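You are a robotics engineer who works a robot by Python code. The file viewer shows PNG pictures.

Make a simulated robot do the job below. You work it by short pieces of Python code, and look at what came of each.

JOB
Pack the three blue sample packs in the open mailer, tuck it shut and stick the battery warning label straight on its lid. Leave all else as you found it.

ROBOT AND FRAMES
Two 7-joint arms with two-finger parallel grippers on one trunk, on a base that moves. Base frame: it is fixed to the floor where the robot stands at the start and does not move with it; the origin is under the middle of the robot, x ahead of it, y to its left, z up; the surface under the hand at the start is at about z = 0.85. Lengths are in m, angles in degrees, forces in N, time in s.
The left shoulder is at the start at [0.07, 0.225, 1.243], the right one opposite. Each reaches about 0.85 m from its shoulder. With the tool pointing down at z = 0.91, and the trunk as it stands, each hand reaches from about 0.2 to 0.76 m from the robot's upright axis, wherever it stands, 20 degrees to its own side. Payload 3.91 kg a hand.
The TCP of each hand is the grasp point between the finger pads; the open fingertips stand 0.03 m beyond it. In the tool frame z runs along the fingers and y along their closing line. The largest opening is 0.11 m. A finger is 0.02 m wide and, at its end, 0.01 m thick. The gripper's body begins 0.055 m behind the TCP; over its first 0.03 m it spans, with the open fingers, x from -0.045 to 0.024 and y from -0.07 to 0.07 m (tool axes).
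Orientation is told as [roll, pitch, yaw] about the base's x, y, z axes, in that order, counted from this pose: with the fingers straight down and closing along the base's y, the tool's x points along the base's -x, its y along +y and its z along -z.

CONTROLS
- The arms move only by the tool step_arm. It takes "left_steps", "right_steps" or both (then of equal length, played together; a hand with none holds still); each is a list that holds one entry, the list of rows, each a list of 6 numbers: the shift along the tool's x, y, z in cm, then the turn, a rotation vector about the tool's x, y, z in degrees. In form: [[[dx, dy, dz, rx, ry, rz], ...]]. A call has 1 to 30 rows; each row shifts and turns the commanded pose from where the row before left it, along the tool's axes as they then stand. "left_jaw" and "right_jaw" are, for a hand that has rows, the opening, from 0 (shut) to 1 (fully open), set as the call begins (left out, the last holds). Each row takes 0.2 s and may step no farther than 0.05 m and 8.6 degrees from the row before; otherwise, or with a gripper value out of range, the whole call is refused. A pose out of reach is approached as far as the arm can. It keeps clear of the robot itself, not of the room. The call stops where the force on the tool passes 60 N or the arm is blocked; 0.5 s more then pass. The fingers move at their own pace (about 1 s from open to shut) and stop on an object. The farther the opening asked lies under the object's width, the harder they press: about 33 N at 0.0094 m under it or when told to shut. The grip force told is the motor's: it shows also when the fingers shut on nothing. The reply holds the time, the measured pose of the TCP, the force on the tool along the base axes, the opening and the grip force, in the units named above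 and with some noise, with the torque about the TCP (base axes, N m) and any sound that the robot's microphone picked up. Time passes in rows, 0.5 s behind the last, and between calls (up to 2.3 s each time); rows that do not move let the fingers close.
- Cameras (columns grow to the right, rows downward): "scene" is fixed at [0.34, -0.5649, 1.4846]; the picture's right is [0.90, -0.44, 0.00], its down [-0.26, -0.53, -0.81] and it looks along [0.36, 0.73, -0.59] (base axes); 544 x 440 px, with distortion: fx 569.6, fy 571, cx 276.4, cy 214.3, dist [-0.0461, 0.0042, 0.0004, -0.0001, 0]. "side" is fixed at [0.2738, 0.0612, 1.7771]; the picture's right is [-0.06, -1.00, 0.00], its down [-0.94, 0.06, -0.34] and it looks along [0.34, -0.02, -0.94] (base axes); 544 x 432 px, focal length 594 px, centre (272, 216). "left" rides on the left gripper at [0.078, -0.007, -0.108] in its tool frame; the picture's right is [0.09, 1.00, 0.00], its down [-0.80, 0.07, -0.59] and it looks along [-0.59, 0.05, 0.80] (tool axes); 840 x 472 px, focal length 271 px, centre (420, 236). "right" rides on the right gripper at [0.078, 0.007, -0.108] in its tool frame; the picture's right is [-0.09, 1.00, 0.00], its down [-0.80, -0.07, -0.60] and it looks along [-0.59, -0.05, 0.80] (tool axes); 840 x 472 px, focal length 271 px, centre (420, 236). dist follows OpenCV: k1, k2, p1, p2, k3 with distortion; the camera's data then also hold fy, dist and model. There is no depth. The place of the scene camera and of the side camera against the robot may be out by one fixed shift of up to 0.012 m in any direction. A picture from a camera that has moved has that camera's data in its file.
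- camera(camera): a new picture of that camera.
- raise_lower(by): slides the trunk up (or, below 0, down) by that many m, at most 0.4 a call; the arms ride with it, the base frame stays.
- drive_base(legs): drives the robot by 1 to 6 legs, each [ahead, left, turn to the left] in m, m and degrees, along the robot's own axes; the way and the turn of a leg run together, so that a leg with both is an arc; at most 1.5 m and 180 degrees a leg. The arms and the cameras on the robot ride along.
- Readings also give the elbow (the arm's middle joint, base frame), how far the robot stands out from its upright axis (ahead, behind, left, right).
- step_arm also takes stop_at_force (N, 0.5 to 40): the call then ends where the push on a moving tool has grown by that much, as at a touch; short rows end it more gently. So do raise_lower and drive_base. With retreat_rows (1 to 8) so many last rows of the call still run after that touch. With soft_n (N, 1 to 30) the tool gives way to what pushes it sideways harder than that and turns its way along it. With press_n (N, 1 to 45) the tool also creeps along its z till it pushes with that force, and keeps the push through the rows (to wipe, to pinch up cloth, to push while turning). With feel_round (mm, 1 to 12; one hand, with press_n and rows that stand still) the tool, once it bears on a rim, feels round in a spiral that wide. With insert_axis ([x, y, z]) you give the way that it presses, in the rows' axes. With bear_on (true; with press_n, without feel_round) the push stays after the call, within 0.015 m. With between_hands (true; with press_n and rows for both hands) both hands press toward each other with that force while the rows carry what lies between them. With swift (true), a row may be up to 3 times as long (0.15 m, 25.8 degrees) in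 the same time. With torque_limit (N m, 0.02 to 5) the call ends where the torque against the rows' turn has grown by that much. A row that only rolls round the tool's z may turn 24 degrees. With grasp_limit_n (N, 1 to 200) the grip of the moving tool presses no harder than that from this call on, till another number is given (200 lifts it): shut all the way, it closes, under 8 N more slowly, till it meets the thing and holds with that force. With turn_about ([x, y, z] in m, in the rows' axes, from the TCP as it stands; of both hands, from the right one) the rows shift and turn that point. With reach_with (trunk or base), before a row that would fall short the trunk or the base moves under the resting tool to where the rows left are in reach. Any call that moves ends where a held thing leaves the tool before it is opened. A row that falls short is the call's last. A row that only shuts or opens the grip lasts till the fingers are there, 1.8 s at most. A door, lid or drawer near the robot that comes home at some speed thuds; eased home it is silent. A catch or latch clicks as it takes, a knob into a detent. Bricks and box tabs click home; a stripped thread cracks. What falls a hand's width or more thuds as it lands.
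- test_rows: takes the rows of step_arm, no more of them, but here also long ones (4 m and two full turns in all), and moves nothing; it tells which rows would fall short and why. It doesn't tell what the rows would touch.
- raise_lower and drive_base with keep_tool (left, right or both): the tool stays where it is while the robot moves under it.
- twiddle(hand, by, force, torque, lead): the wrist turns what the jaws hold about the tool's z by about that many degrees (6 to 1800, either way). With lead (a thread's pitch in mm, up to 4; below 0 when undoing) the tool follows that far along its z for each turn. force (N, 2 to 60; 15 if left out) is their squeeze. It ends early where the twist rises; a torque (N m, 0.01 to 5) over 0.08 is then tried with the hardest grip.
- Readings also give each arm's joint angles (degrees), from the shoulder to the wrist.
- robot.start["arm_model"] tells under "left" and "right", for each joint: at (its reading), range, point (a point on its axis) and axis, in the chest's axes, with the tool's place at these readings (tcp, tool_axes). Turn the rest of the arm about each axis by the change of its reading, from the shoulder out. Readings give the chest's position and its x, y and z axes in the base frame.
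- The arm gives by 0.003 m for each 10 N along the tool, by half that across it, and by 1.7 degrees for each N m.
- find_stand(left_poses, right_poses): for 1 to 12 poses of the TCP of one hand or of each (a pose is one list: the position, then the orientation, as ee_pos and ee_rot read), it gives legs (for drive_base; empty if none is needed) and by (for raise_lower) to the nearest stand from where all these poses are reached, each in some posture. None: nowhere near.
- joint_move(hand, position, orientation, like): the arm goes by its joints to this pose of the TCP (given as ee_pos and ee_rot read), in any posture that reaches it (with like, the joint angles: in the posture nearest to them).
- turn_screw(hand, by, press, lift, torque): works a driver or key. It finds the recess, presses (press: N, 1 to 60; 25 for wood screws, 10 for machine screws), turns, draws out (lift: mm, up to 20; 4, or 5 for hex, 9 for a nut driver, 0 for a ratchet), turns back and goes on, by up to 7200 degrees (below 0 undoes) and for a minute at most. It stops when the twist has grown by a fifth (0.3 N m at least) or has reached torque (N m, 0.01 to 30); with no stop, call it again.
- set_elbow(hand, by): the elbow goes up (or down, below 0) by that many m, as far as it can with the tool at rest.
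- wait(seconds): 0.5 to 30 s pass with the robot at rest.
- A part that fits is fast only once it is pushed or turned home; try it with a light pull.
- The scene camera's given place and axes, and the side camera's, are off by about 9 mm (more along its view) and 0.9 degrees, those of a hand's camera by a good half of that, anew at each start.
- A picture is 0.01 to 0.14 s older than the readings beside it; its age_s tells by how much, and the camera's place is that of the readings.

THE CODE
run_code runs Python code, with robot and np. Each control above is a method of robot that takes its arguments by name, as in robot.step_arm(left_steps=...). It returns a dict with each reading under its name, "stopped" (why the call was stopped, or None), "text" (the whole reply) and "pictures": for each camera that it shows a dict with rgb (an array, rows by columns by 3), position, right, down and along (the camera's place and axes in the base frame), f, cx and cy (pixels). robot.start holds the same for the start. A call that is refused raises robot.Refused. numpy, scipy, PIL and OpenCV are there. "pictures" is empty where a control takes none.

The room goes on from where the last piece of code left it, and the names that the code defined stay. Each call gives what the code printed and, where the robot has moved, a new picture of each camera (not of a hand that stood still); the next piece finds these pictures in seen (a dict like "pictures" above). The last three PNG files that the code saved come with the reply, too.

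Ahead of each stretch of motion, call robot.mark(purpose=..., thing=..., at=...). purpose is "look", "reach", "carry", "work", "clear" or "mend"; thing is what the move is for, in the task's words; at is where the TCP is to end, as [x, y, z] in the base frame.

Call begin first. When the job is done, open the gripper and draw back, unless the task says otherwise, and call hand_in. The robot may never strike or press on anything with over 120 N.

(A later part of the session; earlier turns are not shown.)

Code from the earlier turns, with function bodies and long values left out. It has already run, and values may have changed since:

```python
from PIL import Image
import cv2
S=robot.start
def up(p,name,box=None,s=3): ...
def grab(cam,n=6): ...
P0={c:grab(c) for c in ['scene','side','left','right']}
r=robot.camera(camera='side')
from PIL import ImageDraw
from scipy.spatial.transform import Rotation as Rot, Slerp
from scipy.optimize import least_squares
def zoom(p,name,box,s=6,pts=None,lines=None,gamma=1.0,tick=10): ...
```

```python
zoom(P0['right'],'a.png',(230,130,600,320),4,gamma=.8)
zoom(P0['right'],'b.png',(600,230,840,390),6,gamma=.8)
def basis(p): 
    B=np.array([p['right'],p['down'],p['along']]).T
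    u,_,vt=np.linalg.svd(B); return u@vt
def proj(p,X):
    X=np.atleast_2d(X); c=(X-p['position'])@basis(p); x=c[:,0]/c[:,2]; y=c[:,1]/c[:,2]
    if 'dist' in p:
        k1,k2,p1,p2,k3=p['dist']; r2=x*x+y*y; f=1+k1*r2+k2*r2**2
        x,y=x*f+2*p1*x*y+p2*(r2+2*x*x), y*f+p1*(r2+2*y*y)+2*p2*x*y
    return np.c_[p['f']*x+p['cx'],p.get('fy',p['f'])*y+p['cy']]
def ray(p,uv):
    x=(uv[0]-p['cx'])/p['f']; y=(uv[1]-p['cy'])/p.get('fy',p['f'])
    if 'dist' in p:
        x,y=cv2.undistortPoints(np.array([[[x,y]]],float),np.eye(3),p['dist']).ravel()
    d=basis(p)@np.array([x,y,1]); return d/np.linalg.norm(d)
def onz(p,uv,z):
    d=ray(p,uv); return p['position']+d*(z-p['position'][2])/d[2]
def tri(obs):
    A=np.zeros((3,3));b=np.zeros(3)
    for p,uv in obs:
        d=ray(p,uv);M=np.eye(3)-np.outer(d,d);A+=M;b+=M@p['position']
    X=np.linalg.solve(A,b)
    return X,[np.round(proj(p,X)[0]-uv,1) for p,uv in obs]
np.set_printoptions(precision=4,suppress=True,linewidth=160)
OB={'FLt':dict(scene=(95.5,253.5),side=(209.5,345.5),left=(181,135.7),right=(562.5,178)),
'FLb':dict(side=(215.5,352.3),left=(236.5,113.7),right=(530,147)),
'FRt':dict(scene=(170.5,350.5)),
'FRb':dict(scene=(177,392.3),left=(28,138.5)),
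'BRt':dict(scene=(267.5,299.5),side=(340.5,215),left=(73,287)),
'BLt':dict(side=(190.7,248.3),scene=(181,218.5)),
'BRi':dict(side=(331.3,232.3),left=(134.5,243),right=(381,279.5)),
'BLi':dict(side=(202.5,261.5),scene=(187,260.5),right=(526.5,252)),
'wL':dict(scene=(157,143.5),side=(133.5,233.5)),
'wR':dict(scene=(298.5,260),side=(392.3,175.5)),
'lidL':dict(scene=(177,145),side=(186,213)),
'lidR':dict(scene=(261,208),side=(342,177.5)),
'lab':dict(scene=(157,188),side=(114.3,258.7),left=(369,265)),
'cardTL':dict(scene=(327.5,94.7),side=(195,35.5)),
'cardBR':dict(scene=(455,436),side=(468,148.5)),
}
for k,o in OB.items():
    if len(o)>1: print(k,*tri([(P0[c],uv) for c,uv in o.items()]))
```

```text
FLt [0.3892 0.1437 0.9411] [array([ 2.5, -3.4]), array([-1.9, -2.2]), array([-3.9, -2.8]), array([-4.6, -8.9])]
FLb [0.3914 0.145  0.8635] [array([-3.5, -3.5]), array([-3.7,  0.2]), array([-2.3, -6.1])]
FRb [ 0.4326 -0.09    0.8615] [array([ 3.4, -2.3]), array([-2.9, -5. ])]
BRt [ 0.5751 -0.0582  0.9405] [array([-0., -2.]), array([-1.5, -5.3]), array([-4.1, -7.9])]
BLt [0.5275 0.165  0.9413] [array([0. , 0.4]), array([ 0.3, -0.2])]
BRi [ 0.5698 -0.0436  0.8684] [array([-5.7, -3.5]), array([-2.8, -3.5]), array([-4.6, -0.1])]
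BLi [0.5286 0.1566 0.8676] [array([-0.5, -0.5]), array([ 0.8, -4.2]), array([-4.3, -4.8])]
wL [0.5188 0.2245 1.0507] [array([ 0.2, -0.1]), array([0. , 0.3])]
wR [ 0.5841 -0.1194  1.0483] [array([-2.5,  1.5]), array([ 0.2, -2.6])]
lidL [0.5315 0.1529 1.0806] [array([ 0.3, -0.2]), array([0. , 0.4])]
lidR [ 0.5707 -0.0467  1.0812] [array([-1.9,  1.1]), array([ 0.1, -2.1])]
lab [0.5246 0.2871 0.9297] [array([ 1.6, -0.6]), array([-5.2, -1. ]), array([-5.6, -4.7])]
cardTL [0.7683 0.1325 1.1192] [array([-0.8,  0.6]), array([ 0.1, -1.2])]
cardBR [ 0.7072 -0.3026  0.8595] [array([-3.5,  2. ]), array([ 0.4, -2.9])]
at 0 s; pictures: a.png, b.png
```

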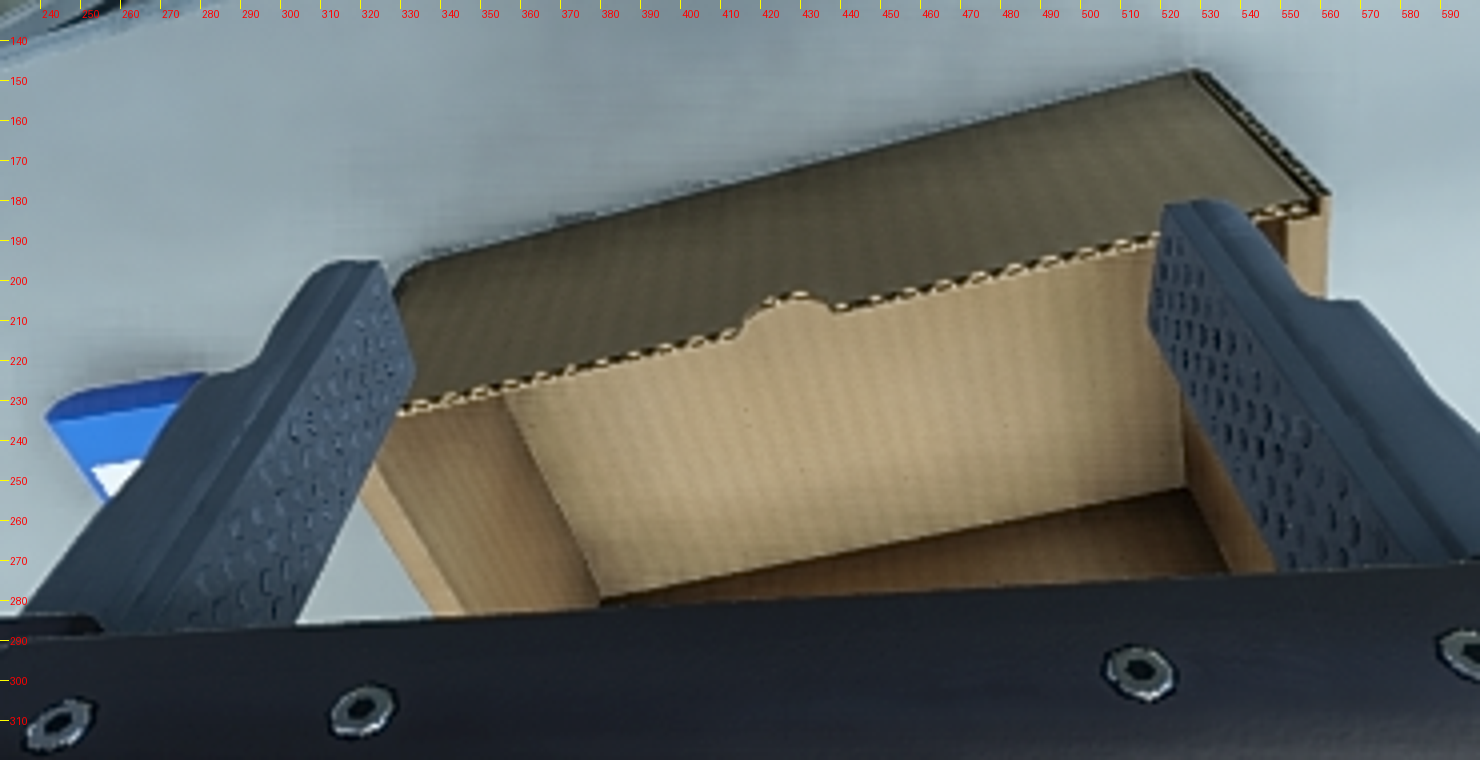

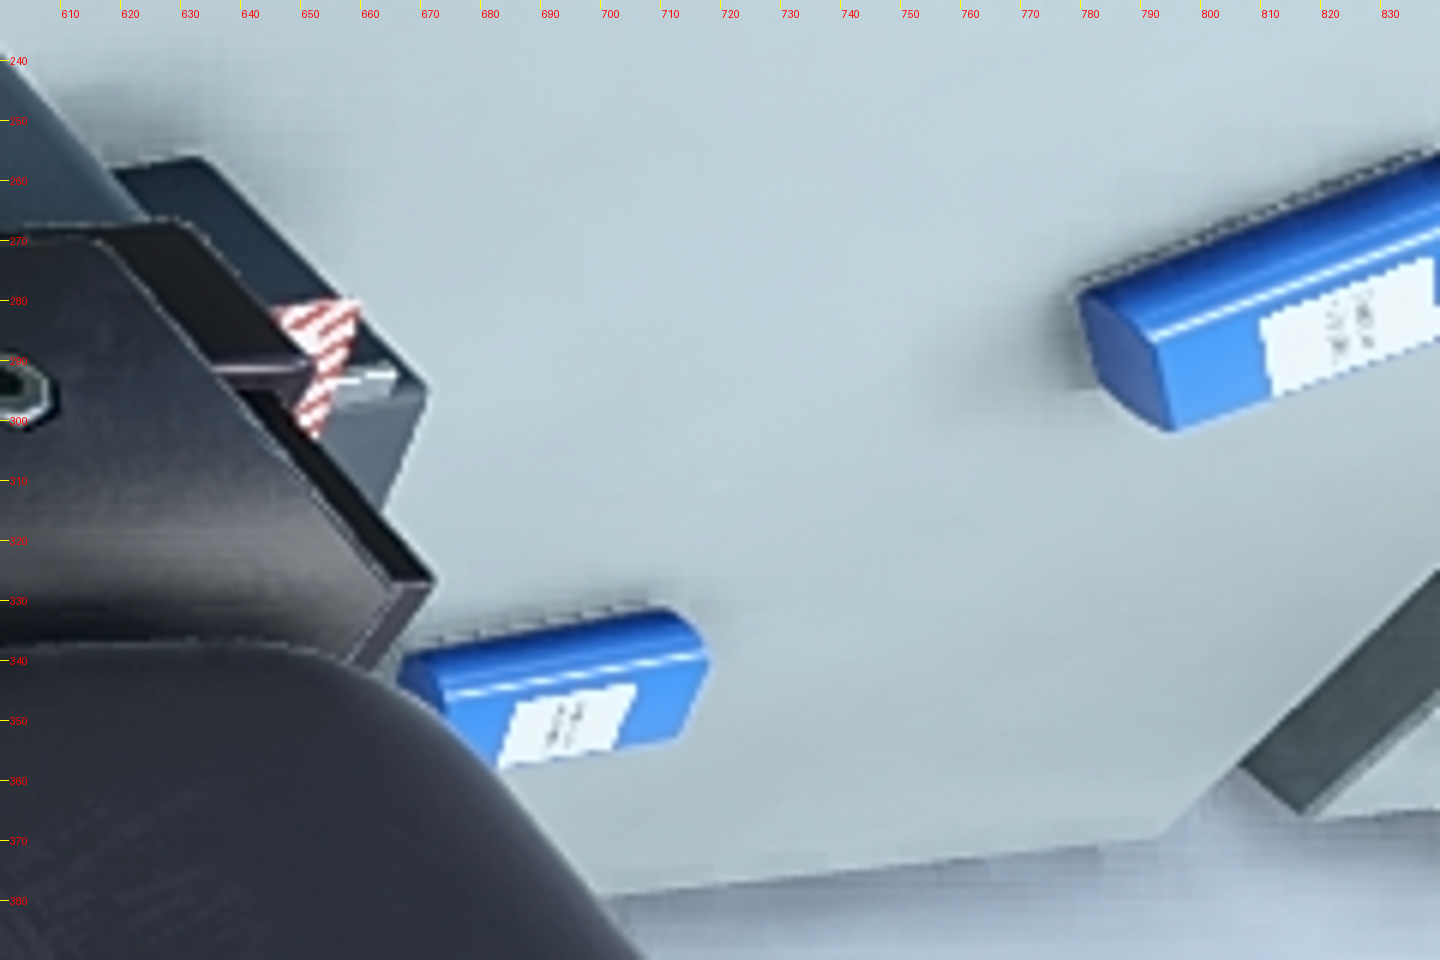

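```python
R0=np.diag([-1.,1,-1])
def Rof(rpy): return Rot.from_euler('xyz',rpy,degrees=True).as_matrix()@R0
def rpyof(R): return Rot.from_matrix(R@R0.T).as_euler('xyz',degrees=True)
def pose(r,h): return np.array(r[h+'_ee_pos']),Rof(r[h+'_ee_rot'])
def tips(r,h):
    p,R=pose(r,h);o=r[h+'_opening']/2
    return np.array([p+R@np.array([x,s*(o+t),0.03]) for s in(-1,1) for x,t in [(.01,0),(-.01,0),(-.01,.01),(.01,.01)]])
for h,n in (('left','a.png'),('right','b.png')):
    print(h,proj(P0[h],tips(S,h)))
    zoom(P0[h],n,(260,150,600,290),5,pts=proj(P0[h],tips(S,h)),gamma=.7)
zoom(P0['side'],'t1.png',(20,300,120,380),8,pts=proj(P0['side'],tips(S,'left')),gamma=.7)
zoom(P0['scene'],'t2.png',(40,230,140,310),8,pts=proj(P0['scene'],tips(S,'right')),gamma=.7)
def cat(names,out):
    ims=[Image.open(n) for n in names]; W=sum(i.width for i in ims);H=max(i.height for i in ims)
    o=Image.new('RGB',(W,H));x=0
    for i in ims:o.paste(i,(x,0));x+=i.width
    import os
    for n in names: os.remove(n)
    o.save(out)
cat(['t1.png','t2.png'],'c.png')
print(proj(P0['side'],tips(S,'left')),proj(P0['scene'],tips(S,'right')))
```

```text
left [[322.3379 178.8335]
 [326.6048 210.3124]
 [309.3192 209.0382]
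 [303.6482 177.3439]
 [519.7775 194.57  ]
 [509.7747 223.8149]
 [525.7598 224.9933]
 [536.9552 195.9391]]
right [[321.4299 193.271 ]
 [331.3843 222.5086]
 [315.4072 223.7284]
 [304.255  194.6806]
 [518.4598 177.0997]
 [514.1365 208.5554]
 [531.3519 207.241 ]
 [537.075  175.5718]]
[[ 84.446  351.6445]
 [ 85.158  335.3325]
 [ 93.2101 334.8327]
 [ 92.5718 351.1359]
 [ -5.3801 357.266 ]
 [ -3.8504 340.8568]
 [-11.9524 341.3596]
 [-13.5567 357.7778]] [[ 94.5179 292.2101]
 [110.9101 287.2566]
 [112.7944 292.3728]
 [ 96.2446 297.4285]
 [ 77.7476 241.2505]
 [ 92.5732 237.2424]
 [ 91.1027 233.2136]
 [ 76.4053 237.1498]]
at 0 s; pictures: a.png, b.png, c.png
```

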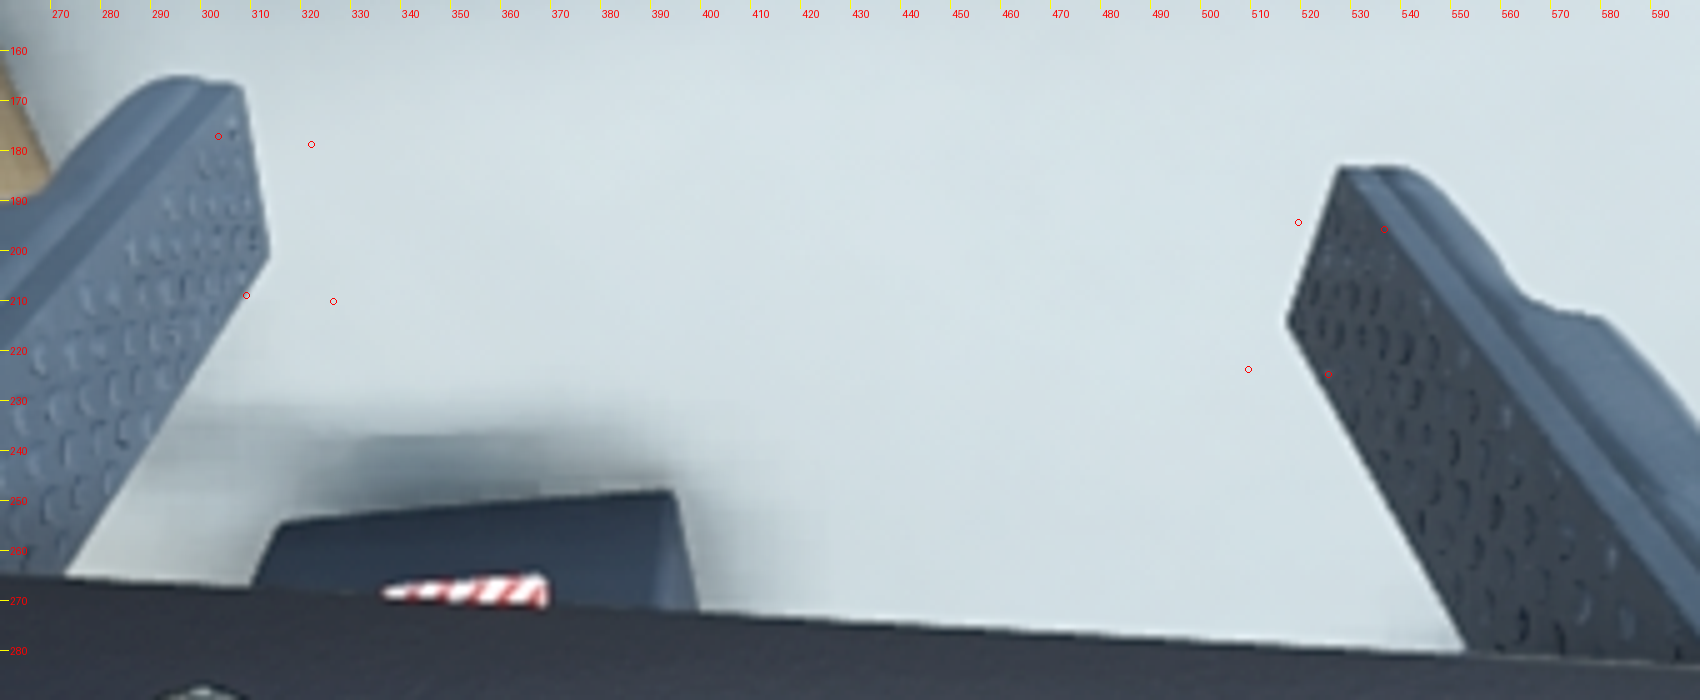

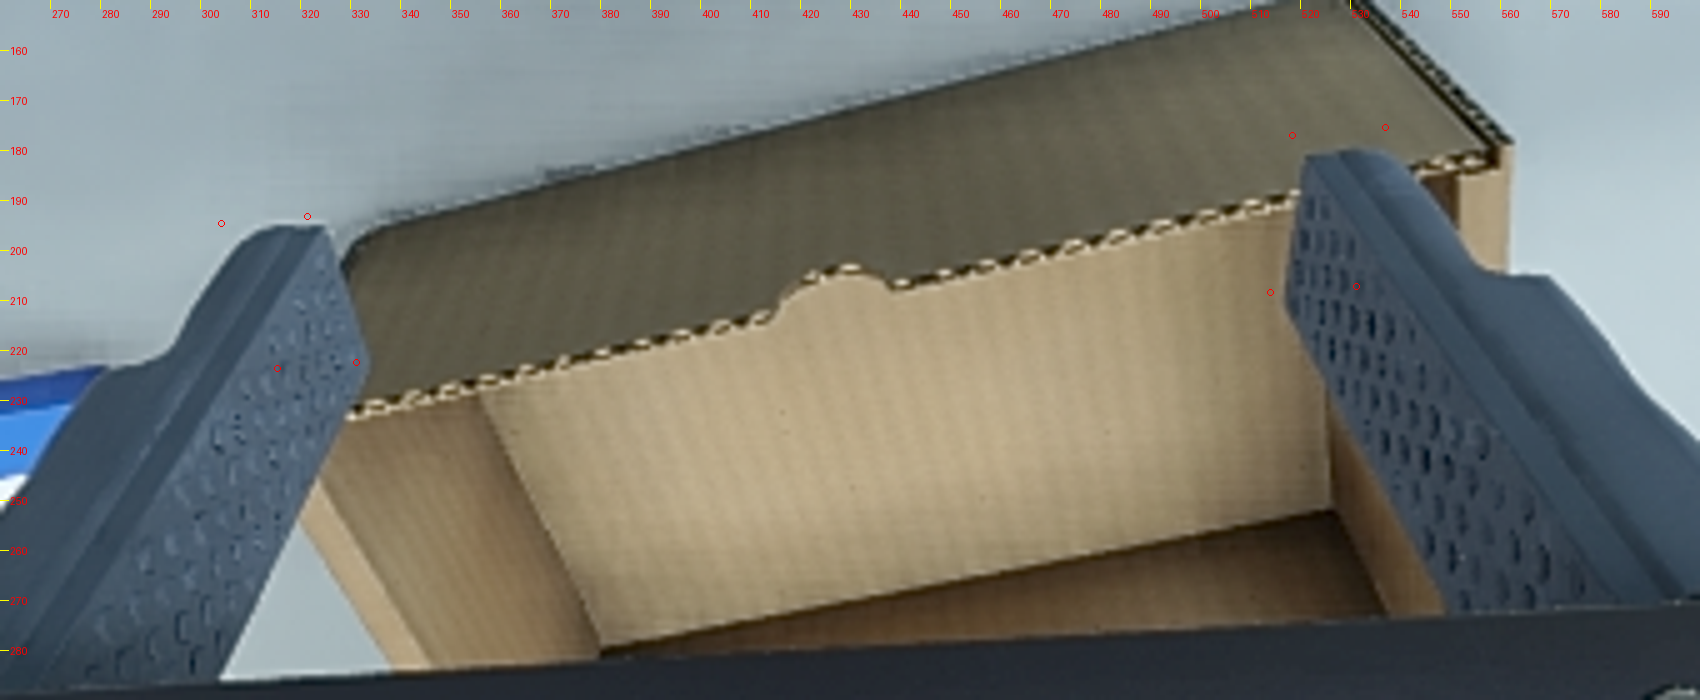

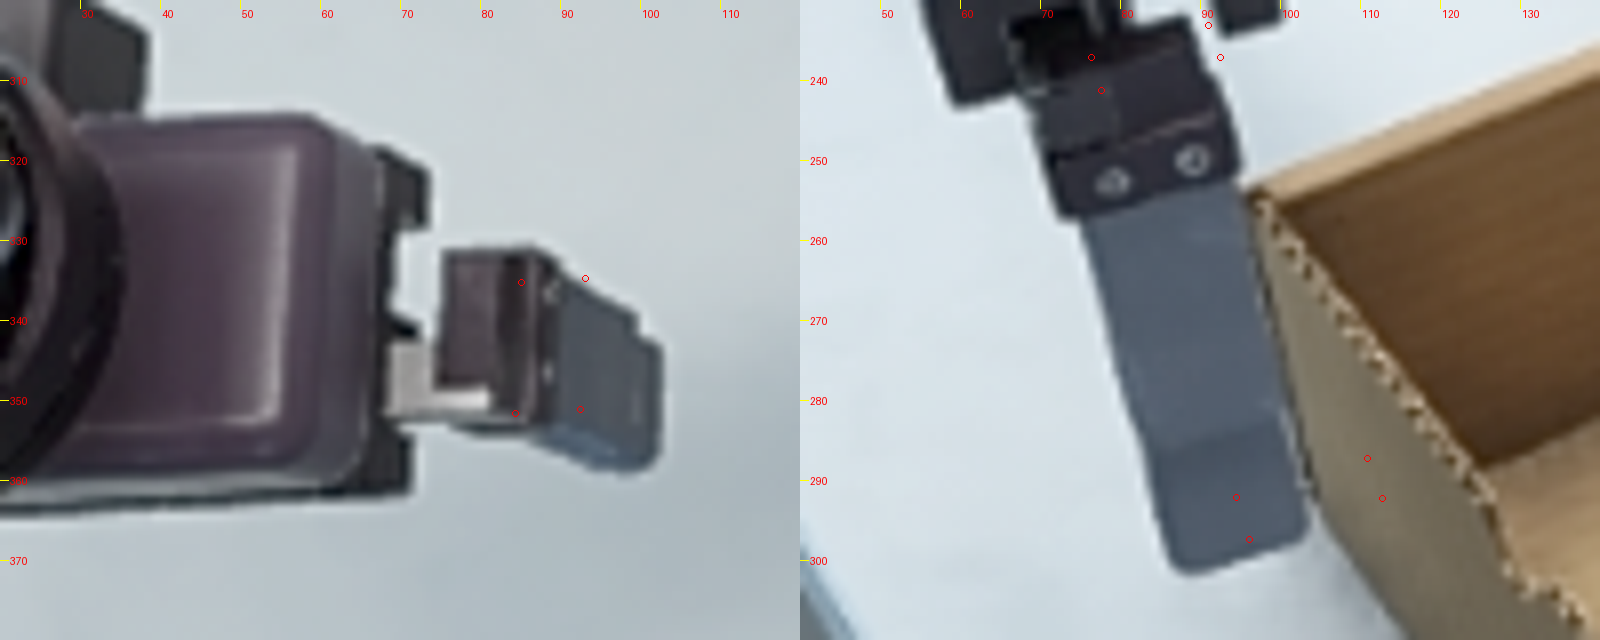

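```python
CAMS=['scene','side','left','right']
def corr(p,c):
    q=dict(p);B=basis(p);q['position']=p['position']+B@c[:3];B2=B@Rot.from_rotvec(c[3:]).as_matrix()
    q['right'],q['down'],q['along']=B2.T;return q
# observations: (cam, picture, uv, fn(params)->X, sigma)
PAR={'box':np.array([0.55,0.055,np.radians(10.5)]),'dim':np.array([.232,.146,.08,.010]),'zt':np.array([.855]),
     'scr':np.array([.024,-.06,.02,.036]),'tip':np.array([.01,.03,0.])}
PRI={'tip':(np.array([.01,.03,0]),np.array([.0005,.001,.0003]))}
for c in CAMS:
    PAR[c]=np.zeros(6); k=1 if c in('scene','side') else .6
    PRI[c]=(np.zeros(6),k*np.array([.008,.008,.014,.012,.012,.012]))
OBS=[]
def bxp(P,a,b,z,key='box'):
    x,y,t=P[key];return np.array([x+a*np.cos(t)-b*np.sin(t),y+a*np.sin(t)+b*np.cos(t),P['zt'][0]+z])
def bfn(n,key='box'):
    def f(P):
        W,D,H,T=P['dim'];s=1 if n[1]=='L' else -1
        if n[2]=='i': return bxp(P,-.003,s*(W/2-T),.003,key)
        return bxp(P,-D if n[0]=='F' else 0,s*W/2,H if n[2]=='t' else 0,key)
    return f
def free(n,X0):
    PAR.setdefault(n,np.array(X0,float));return lambda P:P[n]
for k,o in OB.items():
    if k[0] in 'FB' and len(k)==3: f=bfn(k)
    else: f=free(k,tri([(P0[c],uv) for c,uv in o.items()])[0])
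    for c,uv in o.items(): OBS.append((c,P0[c],uv,f,1.0,k))
OBS.append(('right',P0['right'],(660,279.7),free('lab',0),1,'lab'))
def ontab(n,X0):
    PAR.setdefault(n,np.array(X0[:2],float));return lambda P:np.r_[P[n],P['zt'][0]]
f=ontab('dFL',[.55,.3])
for c,uv in dict(left=(394.5,247.7),right=(633.5,256),side=(111.5,254.5)).items(): OBS.append((c,P0[c],uv,f,1,'dFL'))
f=ontab('tabc',[.9,.9])
for c,uv in dict(right=(793,369.5),scene=(242,95)).items(): OBS.append((c,P0[c],uv,f,1,'tabc'))
def toolf(r,h,g):
    p,R=pose(r,h);return lambda P:p+R@np.array(g(P))
TP={'left':[(308.7,167),(314,201.5),(527.7,183),(517.2,214.5)],'right':[(324.7,195),(334.3,223),(521.2,181),(517,211.5)]}
SC={'left':[(186,290.5),(297.8,296),(552.5,309),(650.5,314)],'right':[(244.7,311),(320.6,307.5),(515,298),(599.3,294)]}
for h in TP:
    for uv,(sx,sy) in zip(TP[h],[(1,-1),(-1,-1),(1,1),(-1,1)]):
        OBS.append((h,P0[h],uv,toolf(S,h,lambda P,sx=sx,sy=sy:[sx*P['tip'][0],sy*(.055+P['tip'][2]),P['tip'][1]]),.7,'tip'))
    for uv,(s,i) in zip(SC[h],[(-1,3),(-1,2),(1,2),(1,3)]):
        OBS.append((h,P0[h],uv,toolf(S,h,lambda P,s=s,i=i:[P['scr'][0],s*P['scr'][i],P['scr'][1]]),.7,'scr'))
OBS.append(('side',P0['side'],(102.3,350.8),toolf(S,'left',lambda P:[0,-.064,.028]),1.2,'ltip'))
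OBS.append(('scene',P0['scene'],(95.7,300),toolf(S,'right',lambda P:[0,-.063,.029]),1.2,'rtip'))
def bundle(verbose=True):
    keys=list(PAR);sz=np.cumsum([0]+[len(PAR[k]) for k in keys])
    un=lambda x:{k:x[sz[i]:sz[i+1]] for i,k in enumerate(keys)}
    def res(x):
        P=un(x);o=[];cc={}
        for c,p,uv,f,s,n in OBS:
            if id(p) not in cc: cc[id(p)]=corr(p,P[c])
            o.append((proj(cc[id(p)],f(P))[0]-uv)/s)
        for k,(m,s) in PRI.items(): o.append((P[k]-m)/s)
        return np.concatenate(o)
    sol=least_squares(res,np.concatenate([PAR[k] for k in keys]),x_scale=.01,loss='soft_l1',f_scale=1.5)
    PAR.update({k:v.copy() for k,v in un(sol.x).items()})
    sd=un(np.sqrt(np.diag(np.linalg.pinv(sol.jac.T@sol.jac))))
    if verbose:
        for k in keys: print(k,PAR[k],'+-',sd[k])
        r=res(sol.x)
        print([(o[5],o[0],tuple(np.round(r[2*i:2*i+2]*o[4],1).tolist())) for i,o in enumerate(OBS) if np.abs(r[2*i:2*i+2]).max()>1.2])
bundle()
C=lambda p,c:corr(p,PAR[c])
```

```text
box [0.5683 0.0625 0.1854] +- [0.0015 0.0009 0.0033]
dim [0.2365 0.1497 0.0809 0.0106] +- [0.0015 0.001  0.0011 0.001 ]
zt [0.8536] +- [0.0019]
scr [ 0.0232 -0.0629  0.0254  0.0463] +- [0.0015 0.0017 0.0008 0.0014]
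tip [0.0097 0.0293 0.0003] +- [0.0002 0.0011 0.0004]
scene [ 0.0027 -0.0004  0.0022  0.0076  0.0114 -0.    ] +- [0.0042 0.0036 0.0053 0.0041 0.0047 0.0048]
side [-0.0041 -0.0102 -0.0157  0.0072 -0.0074 -0.0098] +- [0.0054 0.0052 0.0046 0.0058 0.0058 0.004 ]
left [ 0.0015  0.0041  0.0141  0.0014 -0.0027  0.0091] +- [0.0003 0.0008 0.0013 0.0037 0.0021 0.0016]
right [-0.001  -0.001  -0.002  -0.0032 -0.0021 -0.0101] +- [0.0003 0.0009 0.0014 0.0039 0.0025 0.0019]
wL [0.536  0.2394 1.0465] +- [0.0018 0.002  0.003 ]
wR [ 0.6018 -0.1139  1.0471] +- [0.0022 0.0022 0.0027]
lidL [0.5488 0.1653 1.0776] +- [0.0018 0.0019 0.0028]
lidR [ 0.5881 -0.0398  1.08  ] +- [0.0021 0.0021 0.0027]
lab [0.539  0.2955 0.9244] +- [0.0015 0.001  0.002 ]
cardTL [0.7934 0.1474 1.117 ] +- [0.0032 0.0023 0.0032]
cardBR [ 0.7297 -0.299   0.8542] +- [0.0038 0.003  0.0045]
dFL [0.5673 0.3196] +- [0.0018 0.0013]
tabc [0.9088 0.7618] +- [0.0052 0.0057]
[('FRb', 'left', (2.8, -0.9)), ('BRt', 'side', (0.3, -1.3)), ('lab', 'scene', (-0.1, 2.1)), ('rtip', 'scene', (-1.6, -1.6))]
at 0 s; pictures: none, as the robot has not moved
```

```python
zoom(P0['scene'],'t1.png',(210,385,300,440),9,gamma=.9)
zoom(P0['side'],'t2.png',(385,240,445,295),9,gamma=.9)
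cat(['t1.png','t2.png'],'a.png')
zoom(P0['scene'],'t1.png',(135,115,275,165),8,gamma=.9)
zoom(P0['side'],'t2.png',(0,108,50,165),9,gamma=.9)
cat(['t1.png','t2.png'],'b.png')
zoom(P0['side'],'c.png',(80,155,190,270),9,gamma=.8)
Q={c:C(P0[c],c) for c in CAMS}
def tobox(X,key='box'):
    x,y,t=PAR[key];d=np.array(X)-[x,y,PAR['zt'][0]]
    return np.array([d[0]*np.cos(t)+d[1]*np.sin(t),-d[0]*np.sin(t)+d[1]*np.cos(t),d[2]])
for k in ['wL','wR','lidL','lidR','lab','cardTL','cardBR']: print(k,tobox(PAR[k]))
def onplane(p,uv,X0,n):
    d=ray(p,uv);return p['position']+d*((np.array(X0)-p['position'])@n)/(d@n)
t=PAR['box'][2];ea=np.array([np.cos(t),np.sin(t),0])
for uv in [(261,208),(298.5,260),(297.5,289),(290,297),(280,300.5),(270,299.5),(259,205),(259.5,170),(255,150),(240,139),(181,99),(176,101),(175,110),(178,143),(220,257),(220,175)]:
    print(uv,tobox(onplane(Q['scene'],uv,bxp(PAR,0,0,0),ea)))
for uv in [(114.3,258.7),(103.7,190.3),(152,179.7),(89.5,179.3),(162,163.5),(98,241)]: print(uv,onz(Q['side'],uv,.9244))
```

```text
wL [0.0009 0.1799 0.1929]
wR [ 0.0004 -0.1795  0.1936]
lidL [-0.0002  0.1047  0.224 ]
lidR [ 0.0006 -0.1042  0.2264]
lab [0.0142 0.2344 0.0708]
cardTL [0.2369 0.042  0.2634]
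cardBR [ 0.092  -0.385   0.0006]
(261, 208) [ 0.     -0.1053  0.2274]
(298.5, 260) [ 0.     -0.1803  0.1944]
(297.5, 289) [ 0.     -0.1805  0.148 ]
(290, 297) [ 0.     -0.1664  0.1238]
(280, 300.5) [ 0.     -0.1459  0.1018]
(270, 299.5) [ 0.     -0.1239  0.0865]
(259, 205) [ 0.     -0.1011  0.2296]
(259.5, 170) [ 0.     -0.1031  0.2809]
(255, 150) [ 0.     -0.0945  0.3039]
(240, 139) [-0.     -0.0634  0.3051]
(181, 99) [0.     0.0799 0.3055]
(176, 101) [0.     0.0956 0.2969]
(175, 110) [0.     0.1015 0.281 ]
(178, 143) [0.     0.1028 0.2277]
(220, 257) [0.     0.0024 0.0771]
(220, 175) [ 0.     -0.0118  0.229 ]
(114.3, 258.7) [0.5386 0.2958 0.9244]
(103.7, 190.3) [0.6526 0.3173 0.9244]
(152, 179.7) [0.667  0.241  0.9244]
(89.5, 179.3) [0.6728 0.3409 0.9244]
(162, 163.5) [0.6947 0.2254 0.9244]
(98, 241) [0.5683 0.3221 0.9244]
at 0 s; pictures: a.png, b.png, c.png
```

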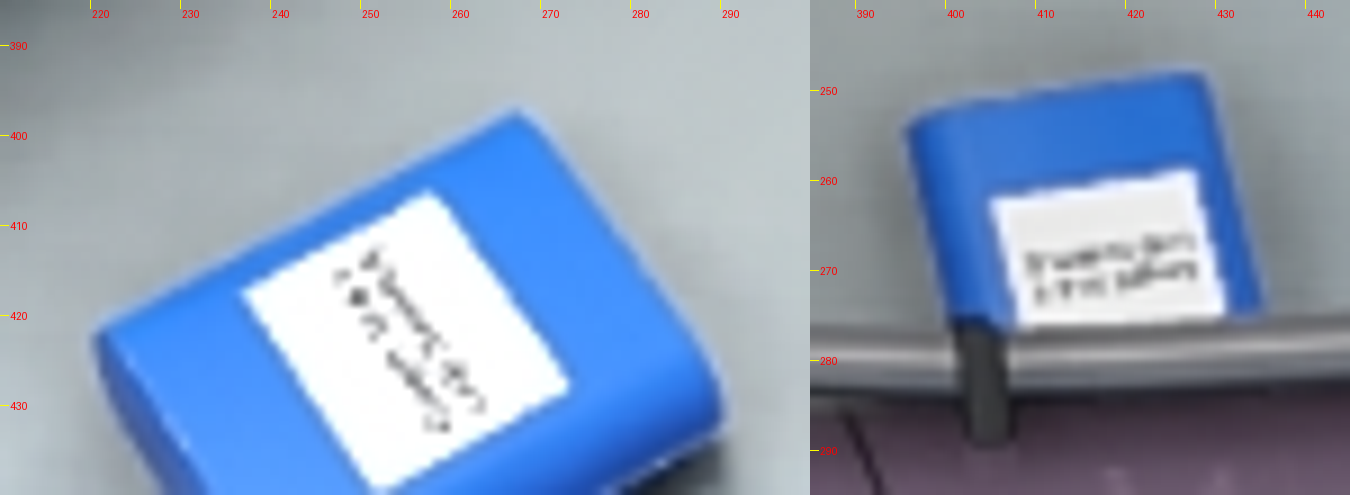

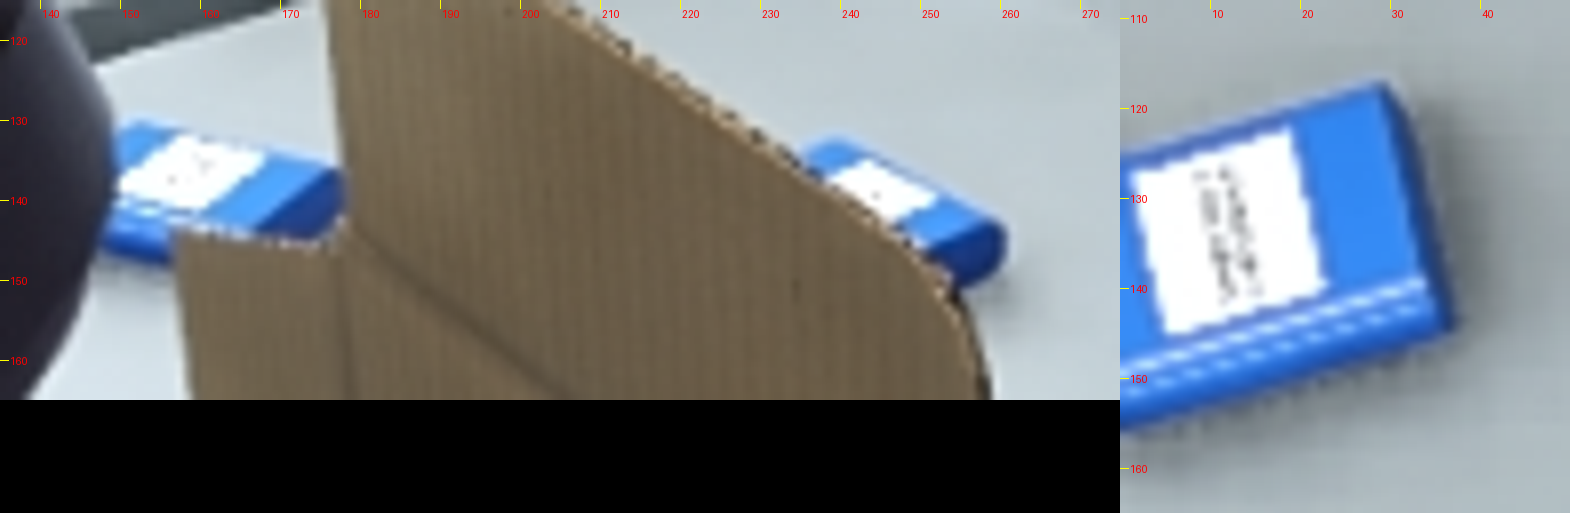

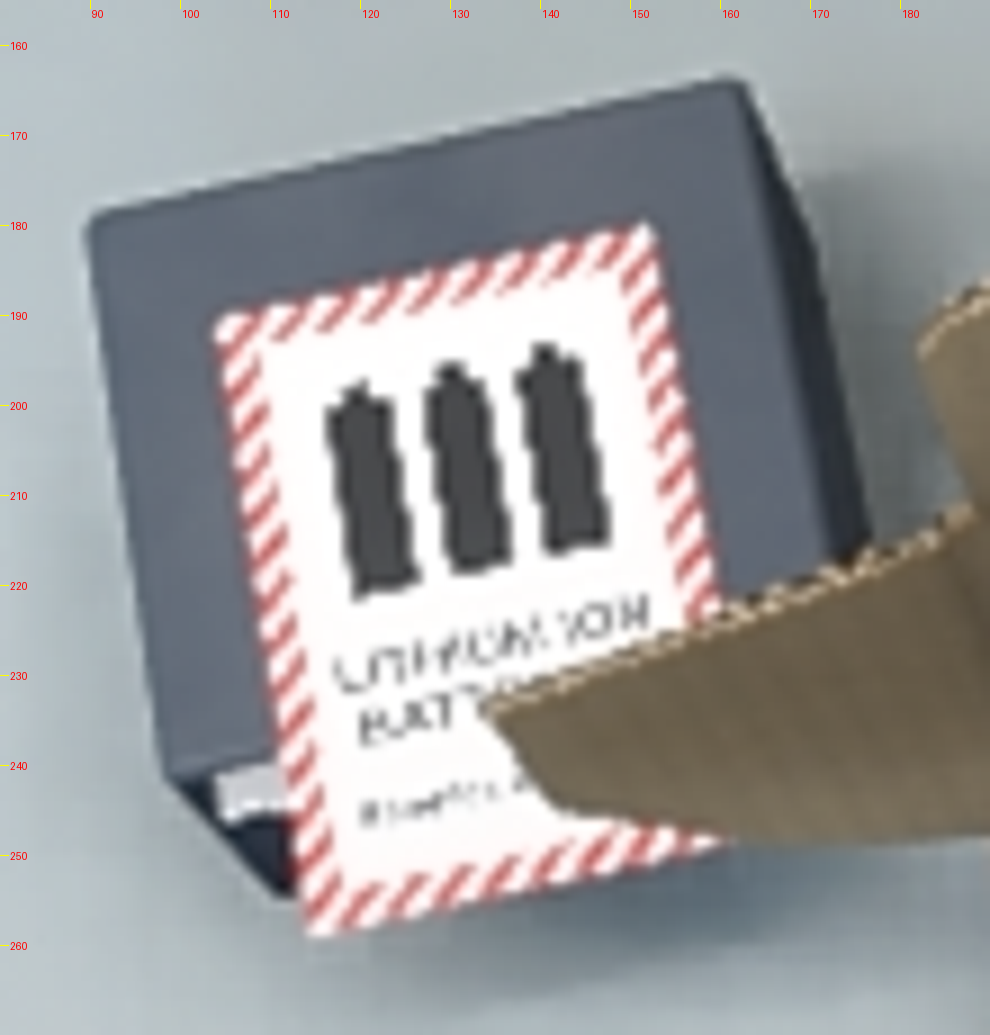

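```python
def addpt(n,obs,s=.7):
    X,e=tri([(C(p,c),uv) for c,p,uv in obs]); print(n,X,e)
    f=free(n,X)
    for c,p,uv in obs: OBS.append((c,p,uv,f,s,n))
A=lambda **k:[(c,P0[c],uv) for c,uv in k.items()]
addpt('p1a',A(scene=(257.8,406),side=(404.8,262)))
addpt('p1b',A(scene=(273.5,428),side=(427.8,258.6)))
addpt('p1c',A(scene=(251.7,440.2),right=(252.5,246.5)))
addpt('p2a',A(side=(5,145.3),right=(706,343.7)))
addpt('p2b',A(side=(23.2,140),right=(685.7,347)))
addpt('p2c',A(side=(19,122),right=(682.7,358),scene=(252.3,139.3)))
addpt('p2d',A(side=(1,127.2),right=(702.3,354.7),scene=(243.7,135)))
addpt('p3c',A(right=(812,296),scene=(168.3,134.3)))
addpt('p3b',A(right=(809.7,283),scene=(160.7,141.5)))
bundle()
Q={c:C(P0[c],c) for c in CAMS}
z=PAR['p1a'][2]
for uv in [(236.7,417.3),(257.8,406),(273.5,428),(251.7,440.2),(223,423),(231,438),(269,398),(285,420)]: print(uv,onz(Q['scene'],uv,z))
for uv in [(395.5,254),(400.3,275),(429.3,249),(435.5,274)]: print(uv,onz(Q['side'],uv,z-.01))
for uv in [(809.7,283),(812,296),(839,272.7),(793,287),(795,301)]: print(uv,onz(Q['right'],uv,z))
for uv in [(149,138.3),(157.3,131.7),(168.3,134.3),(160.7,141.5)]: print(uv,onz(Q['scene'],uv,z))
```

```text
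p1a [ 0.5255 -0.1586  0.8685] [array([ 0.3, -0.1]), array([0. , 0.2])]
p1b [ 0.5291 -0.1962  0.8692] [array([ 0.3, -0.2]), array([0. , 0.3])]
p1c [ 0.4988 -0.1983  0.8676] [array([ 0.3, -0.4]), array([-0.2, -0.4])]
p2a [0.7701 0.508  0.8701] [array([ 0.3, -0.3]), array([ 0.5, -0.2])]
p2b [0.7784 0.4775 0.8703] [array([ 0.2, -0.2]), array([ 0.2, -0.1])]
p2c [0.8145 0.4882 0.8706] [array([ 0.1, -0.3]), array([-0.3, -0.4]), array([-0.2, -0.3])]
p2d [0.8068 0.5195 0.8692] [array([ 0.2, -0.4]), array([-0.6, -0.7]), array([-0.3, -0.5])]
p3c [0.6506 0.5939 0.8706] [array([0.2, 0.1]), array([0. , 0.1])]
p3b [0.627  0.5787 0.8654] [array([-0.3, -0.1]), array([-0. , -0.1])]
box [0.5681 0.0626 0.1859] +- [0.0014 0.0009 0.0031]
dim [0.2364 0.1495 0.0809 0.0106] +- [0.0015 0.001  0.0011 0.001 ]
zt [0.8536] +- [0.0019]
scr [ 0.0233 -0.0631  0.0253  0.0461] +- [0.0014 0.0017 0.0008 0.0014]
tip [0.0097 0.0293 0.0003] +- [0.0002 0.0011 0.0004]
scene [ 0.0022  0.0001  0.0033  0.0085  0.0115 -0.002 ] +- [0.0037 0.003  0.005  0.0032 0.0041 0.0042]
side [-0.0051 -0.0087 -0.0155  0.0086 -0.0064 -0.009 ] +- [0.0049 0.0046 0.0045 0.0052 0.0053 0.0028]
left [ 0.0015  0.0042  0.0141  0.002  -0.0027  0.009 ] +- [0.0003 0.0008 0.0013 0.0036 0.0021 0.0015]
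right [-0.001  -0.0009 -0.002  -0.0019 -0.0019 -0.01  ] +- [0.0003 0.0009 0.0014 0.0037 0.0023 0.0018]
wL [0.5357 0.2394 1.0465] +- [0.0018 0.0019 0.0029]
wR [ 0.6013 -0.1138  1.0476] +- [0.0021 0.0021 0.0027]
lidL [0.5484 0.1654 1.0776] +- [0.0018 0.0019 0.0028]
lidR [ 0.5876 -0.0397  1.0802] +- [0.0019 0.002  0.0027]
lab [0.5389 0.2954 0.9243] +- [0.0015 0.001  0.002 ]
cardTL [0.7924 0.1472 1.1178] +- [0.003  0.0021 0.0031]
cardBR [ 0.7289 -0.2987  0.8561] +- [0.0033 0.003  0.004 ]
dFL [0.5672 0.3196] +- [0.0018 0.0013]
tabc [0.9078 0.7612] +- [0.0049 0.0053]
p1a [ 0.5254 -0.1584  0.8692] +- [0.0017 0.0022 0.0027]
p1b [ 0.5289 -0.196   0.8699] +- [0.0018 0.0023 0.0028]
p1c [ 0.4988 -0.198   0.8677] +- [0.0016 0.0018 0.0023]
p2a [0.7706 0.5082 0.8694] +- [0.0037 0.0033 0.0032]
p2b [0.7788 0.4776 0.8697] +- [0.0037 0.003  0.0032]
p2c [0.8139 0.4877 0.8711] +- [0.0037 0.0031 0.0031]
p2d [0.806  0.5189 0.8701] +- [0.0037 0.0033 0.0031]
p3c [0.6498 0.5929 0.8708] +- [0.0042 0.0066 0.004 ]
p3b [0.6263 0.5782 0.8657] +- [0.0041 0.0066 0.004 ]
[('FLt', 'right', (-0.1, 1.2)), ('FRb', 'left', (3.0, -0.8)), ('BRt', 'side', (0.2, -1.4)), ('lab', 'scene', (0.0, 2.2)), ('rtip', 'scene', (-1.7, -1.6))]
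(236.7, 417.3) [ 0.4948 -0.1618  0.8692]
(257.8, 406) [ 0.5253 -0.1584  0.8692]
(273.5, 428) [ 0.5291 -0.1956  0.8692]
(251.7, 440.2) [ 0.4983 -0.199   0.8692]
(223, 423) [ 0.4764 -0.1619  0.8692]
(231, 438) [ 0.4772 -0.1853  0.8692]
(269, 398) [ 0.5434 -0.1538  0.8692]
(285, 420) [ 0.5469 -0.1918  0.8692]
(395.5, 254) [ 0.5424 -0.1474  0.8592]
(400.3, 275) [ 0.5068 -0.1508  0.8592]
(429.3, 249) [ 0.5481 -0.2038  0.8592]
(435.5, 274) [ 0.5056 -0.2079  0.8592]
(809.7, 283) [0.6223 0.5717 0.8692]
(812, 296) [0.6518 0.596  0.8692]
(839, 272.7) [0.6036 0.5959 0.8692]
(793, 287) [0.6293 0.5543 0.8692]
(795, 301) [0.6619 0.5795 0.8692]
(149, 138.3) [0.6052 0.5982 0.8692]
(157.3, 131.7) [0.6319 0.6214 0.8692]
(168.3, 134.3) [0.6509 0.5977 0.8692]
(160.7, 141.5) [0.6247 0.5716 0.8692]
at 0 s; pictures: none, as the robot has not moved
```

```python
zt=PAR['zt'][0]
for uv in [(0,214),(200,151),(400,94),(600,30),(700,2)]: print('edge',onz(Q['right'],uv,zt))
for uv in [(280,113),(592,18),(405,26),(380,25),(430,21)]: print('floor',onz(Q['right'],uv,0),onz(Q['right'],uv,0.3))
L=[[.792,.498,.888,0,0,14.5],[.628,.597,.888,0,0,40],[.49,.05,.89,0,0,-79.4],[.49,.05,1.0,0,0,-79.4]]
print(robot.find_stand(left_poses=L)['text'])
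print(robot.find_stand(left_poses=L[1:])['text'])
for pt in (-15,-25,-35,-45): print(pt,robot.find_stand(left_poses=[[.792,.498,.888,0,pt,14.5]])['text'])
AM=S['arm_model']
def fk(h,q,r=None):
    m=AM[h];pts=[np.array(p) for p in m['point']];ax=[np.array(a)/np.linalg.norm(a) for a in m['axis']]
    R=np.eye(3);t=np.zeros(3);out=[]
    for i in range(7):
        out.append(R@pts[i]+t)
        Ri=Rot.from_rotvec(ax[i]*np.radians(q[i]-m['at'][i])).as_matrix()
        t=t+R@(pts[i]-Ri@pts[i]);R=R@Ri
    p=R@np.array(m['tcp'])+t;Rt=R@np.array(m['tool_axes']).T
    r=r or LAST;Cc=np.array(r['chest axes']).T;c=np.array(r['chest position'])
    return Cc@p+c,Cc@Rt,[Cc@o+c for o in out]
LAST=S
print(fk('left',S['left_joint angles']),fk('right',S['right_joint angles']))
```

```text
edge [ 0.4336 -0.5111  0.8536]
edge [ 0.3756 -0.2075  0.8536]
edge [0.3377 0.0174 0.8536]
edge [0.3028 0.1932 0.8536]
edge [0.2908 0.2678 0.8536]
floor [ 0.4951 -0.5388  0.    ] [ 0.4423 -0.3863  0.3   ]
floor [0.2945 0.5989 0.    ] [0.2944 0.4531 0.3   ]
floor [ 0.2652 -0.0151  0.    ] [0.2727 0.0001 0.3   ]
floor [ 0.2557 -0.098   0.    ] [ 0.2658 -0.0611  0.3   ]
floor [0.2589 0.0689 0.    ] [0.2681 0.0621 0.3   ]
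legs: [[0.15, 0.075, 0.0], [0.0, 0.0, -30.0]]
by: -0.1
legs: [[0.15, 0.0, 0.0], [0.0, 0.0, -15.0]]
by: -0.1
-15 legs: [[0.225, 0.075, 0.0]]
by: 0.0
-25 legs: [[0.225, 0.0, 0.0]]
by: 0.0
-35 legs: [[0.15, 0.15, 0.0]]
by: 0.0
-45 legs: [[0.15, 0.075, 0.0]]
by: 0.0
(array([0.3831, 0.3407, 1.0612]), array([[-1.    ,  0.0001,  0.002 ],
       [ 0.0001,  1.    ,  0.0014],
       [-0.002 ,  0.0014, -1.    ]]), [array([0.0704, 0.1554, 1.2428]), array([0.0704, 0.2254, 1.2428]), array([0.0839, 0.3033, 1.2859]), array([0.1351, 0.4816, 1.3864]), array([0.3609, 0.3197, 1.3199]), array([0.3827, 0.3405, 1.2512]), array([0.3827, 0.3406, 1.1962])]) (array([0.3709, 0.0354, 1.036 ]), array([[-1.    ,  0.0015,  0.0023],
       [ 0.0015,  1.    ,  0.0011],
       [-0.0023,  0.0011, -1.    ]]), [array([ 0.0704, -0.1546,  1.2428]), array([ 0.0704, -0.2246,  1.2428]), array([ 0.1542, -0.2382,  1.2728]), array([ 0.3533, -0.2504,  1.3411]), array([0.3485, 0.0319, 1.2977]), array([0.3705, 0.0351, 1.226 ]), array([0.3705, 0.0351, 1.171 ])])
at 0 s; pictures: scene, side
```

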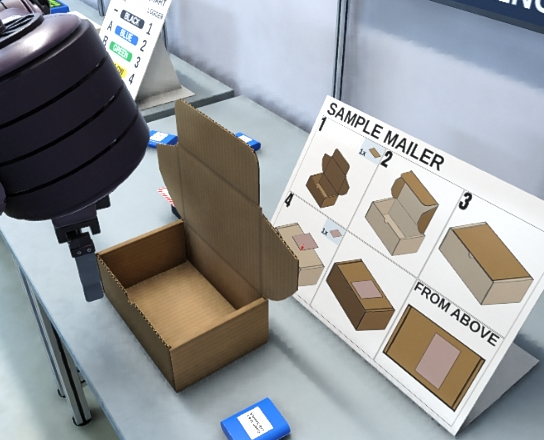

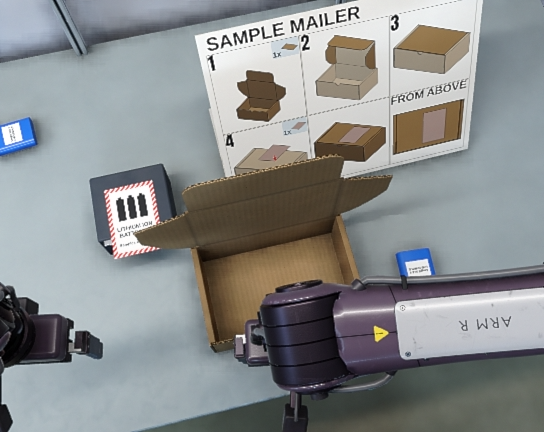

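```python
def ang(Ra,Rb): return np.degrees(np.linalg.norm(Rot.from_matrix(Ra.T@Rb).as_rotvec()))
def lerp(a,b,t):
    return (a[0]+(b[0]-a[0])*t, a[1]@Rot.from_rotvec(Rot.from_matrix(a[1].T@b[1]).as_rotvec()*t).as_matrix())
def dense(W,blend=.04):
    W=[(np.array(p,float),R) for p,R in W];out=[W[0]];cur=W[0]
    for i in range(1,len(W)):
        if i<len(W)-1 and blend>0:
            l1=np.linalg.norm(W[i][0]-W[i-1][0]);l2=np.linalg.norm(W[i+1][0]-W[i][0])
            a=lerp(W[i],W[i-1],min(.5,blend/max(l1,1e-6)));b=lerp(W[i],W[i+1],min(.5,blend/max(l2,1e-6)))
            out+=[lerp(cur,a,t) for t in np.linspace(0,1,12)[1:]]
            out+=[lerp(lerp(a,W[i],t),lerp(W[i],b,t),t) for t in np.linspace(0,1,12)[1:]];cur=b
        else:
            out+=[lerp(cur,W[i],t) for t in np.linspace(0,1,6)[1:]];cur=W[i]
    return out
def cost(D,v,w): return np.r_[0,np.cumsum([max(np.linalg.norm(b[0]-a[0])/v,ang(a[1],b[1])/w,1e-9) for a,b in zip(D,D[1:])])]
def prof(n):
    s=np.array([min(1,(i+1)/2.5,(n-i)/3.) for i in range(n)]);return s
def nrows(D,v,w):
    c=cost(D,v,w)[-1];n=1
    while prof(n).sum()<c:n+=1
    return n
def sample(D,v,w,n=None):
    c=cost(D,v,w);n=n or nrows(D,v,w);s=np.cumsum(prof(n));s=s/s[-1]*c[-1];o=[]
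    for x in s:
        i=min(max(np.searchsorted(c,x),1),len(D)-1);o.append(lerp(D[i-1],D[i],(x-c[i-1])/(c[i]-c[i-1])))
    return o
def torows(p0,PS):
    rows=[];a=p0
    for b in PS:
        rows.append([float(x) for x in np.r_[a[1].T@(b[0]-a[0])*100,Rot.from_matrix(a[1].T@b[1]).as_rotvec(degrees=True)]]);a=b
    return rows
def plan(left=None,right=None,v=.04,w=8.3,blend=.04):
    D={h:dense([pose(LAST,h)]+list(W),blend) for h,W in(('left',left),('right',right)) if W}
    n=max(nrows(d,v,w) for d in D.values())
    return {h:torows(pose(LAST,h),sample(d,v,w,n)) for h,d in D.items()}
def show(r,hs=('left','right')):
    print('t',r['t'],'stopped',r['stopped'],{k:r[k] for k in r if k not in S and k!='pictures'})
    for h in hs: print(' ',h,r[h+'_ee_pos'],r[h+'_ee_rot'],'F',r[h+'_contact_force'],'T',r[h+'_ft_torque'],'open',r[h+'_opening'],r[h+'_finger_force'],'q',r[h+'_joint angles'],'el',r[h+'_elbow'])
HIST=[]
def run(rows,**kw):
    global LAST
    n=len(next(iter(rows.values())))
    for i in range(0,n,30):
        r=robot.step_arm(**{h+'_steps':[R[i:i+30]] for h,R in rows.items()},**kw);LAST=r;HIST.append(r)
        if r['stopped']:break
    show(r,list(rows));return r
def test(rows):
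    o={}
    for h,R in rows.items():
        if len(R)>30:
            p=(np.zeros(3),np.eye(3));PS=[]
            for x in R: p=(p[0]+p[1]@np.array(x[:3])/100,p[1]@Rot.from_rotvec(x[3:],degrees=True).as_matrix());PS.append(p)
            R=torows((np.zeros(3),np.eye(3)),[PS[int(round(i))] for i in np.linspace(0,len(PS)-1,30)])
        o[h+'_steps']=[R]
    t=robot.test_rows(**o)['text'];print(len(next(iter(rows.values()))),'rows:',t);return t
def jaw(h,x,n=1,**kw): return run({h:[[0.]*6]*n},**{h+'_jaw':x},**kw)
def mark(pu,th,at): robot.mark(purpose=pu,thing=th,at=[round(float(x),4) for x in at])
Yaw=lambda y:Rof([0,0,y])
g1=np.array([.512,-.1785,.8855])
rows=plan(right=[(g1+[-.01,0,.125],Yaw(-80)),(g1+[0,0,.055],Yaw(-84))])
test(rows)
```

```text
13 rows: every row is in reach
at 0 s; pictures: scene, side
```

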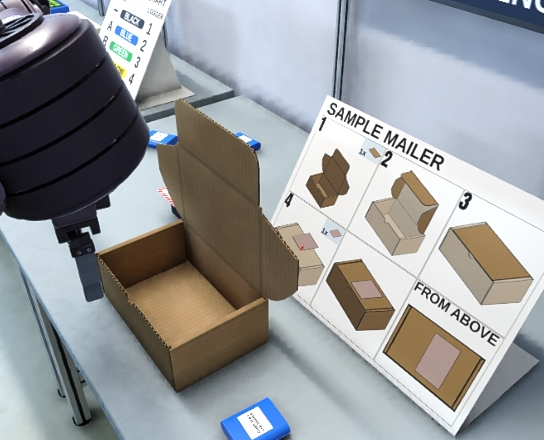

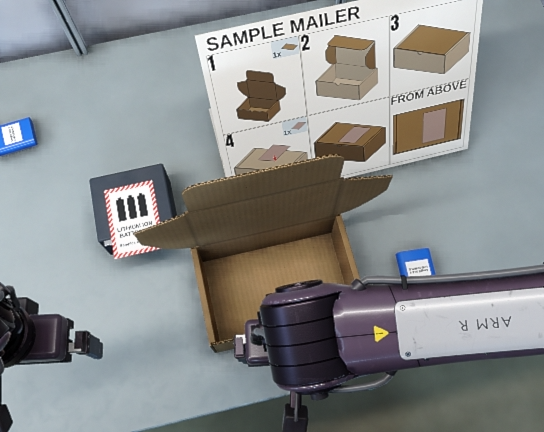

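```python
mark('reach','first blue sample pack',g1)
r=run(rows,right_jaw=.85)
print(r['text'])
def snap(cams=CAMS): return {c:grab(c,4) for c in cams}
P1=snap();S1=LAST
zoom(P1['right'],'a.png',(270,100,570,290),5,pts=proj(C(P1['right'],'right'),[PAR[k] for k in('p1a','p1b','p1c')]))
```

```text
t 3.1 stopped None {"right joints allow a turn about the tool's z of": [300.0, -50.0]}
  right [0.5145, -0.1799, 0.9389] [-0.1, 0.1, -84.0] F [-0.3, 0.1, -0.1] T [0.0, 0.01, 0.01] open 0.0941 0.0 q [106.8, 33.0, -121.4, 93.2, -67.0, 12.9, -127.0] el [0.3235, -0.3719, 1.3082]
t: 3.1
left_ee_pos: [0.3864, 0.3418, 1.0603]
left_ee_rot: [-0.1, 0.1, 0.0]
left_contact_force: [-0.3, -0.3, -0.1]
left_ft_torque: [-0.01, 0.01, -0.01]
left_opening: 0.1102
left_finger_force: 0.0
left_joint angles: [-17.2, 120.0, 19.7, 122.8, -73.5, 23.6, 136.0]
left_elbow: [0.1338, 0.483, 1.3859]
right_ee_pos: [0.5145, -0.1799, 0.9389]
right_ee_rot: [-0.1, 0.1, -84.0]
right_contact_force: [-0.3, 0.1, -0.1]
right_ft_torque: [0.0, 0.01, 0.01]
right_opening: 0.0941
right_finger_force: 0.0
right_joint angles: [106.8, 33.0, -121.4, 93.2, -67.0, 12.9, -127.0]
right_elbow: [0.3235, -0.3719, 1.3082]
right joints allow a turn about the tool's z of: [300.0, -50.0]
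trunk travel left (down, up): [-0.738, 0.202]
robot x, y, heading: [-0.001, -0.0005, 0.1]
stands out: [0.577, 0.265, 0.564, 0.453]
chest position: [0.0053, 0.002, 1.2415]
chest axes: [[1.0, 0.0, -0.0039], [0.0, 1.0, -0.0008], [0.0039, 0.0008, 1.0]]
at 3 s; pictures: scene, right, side, a.png
```

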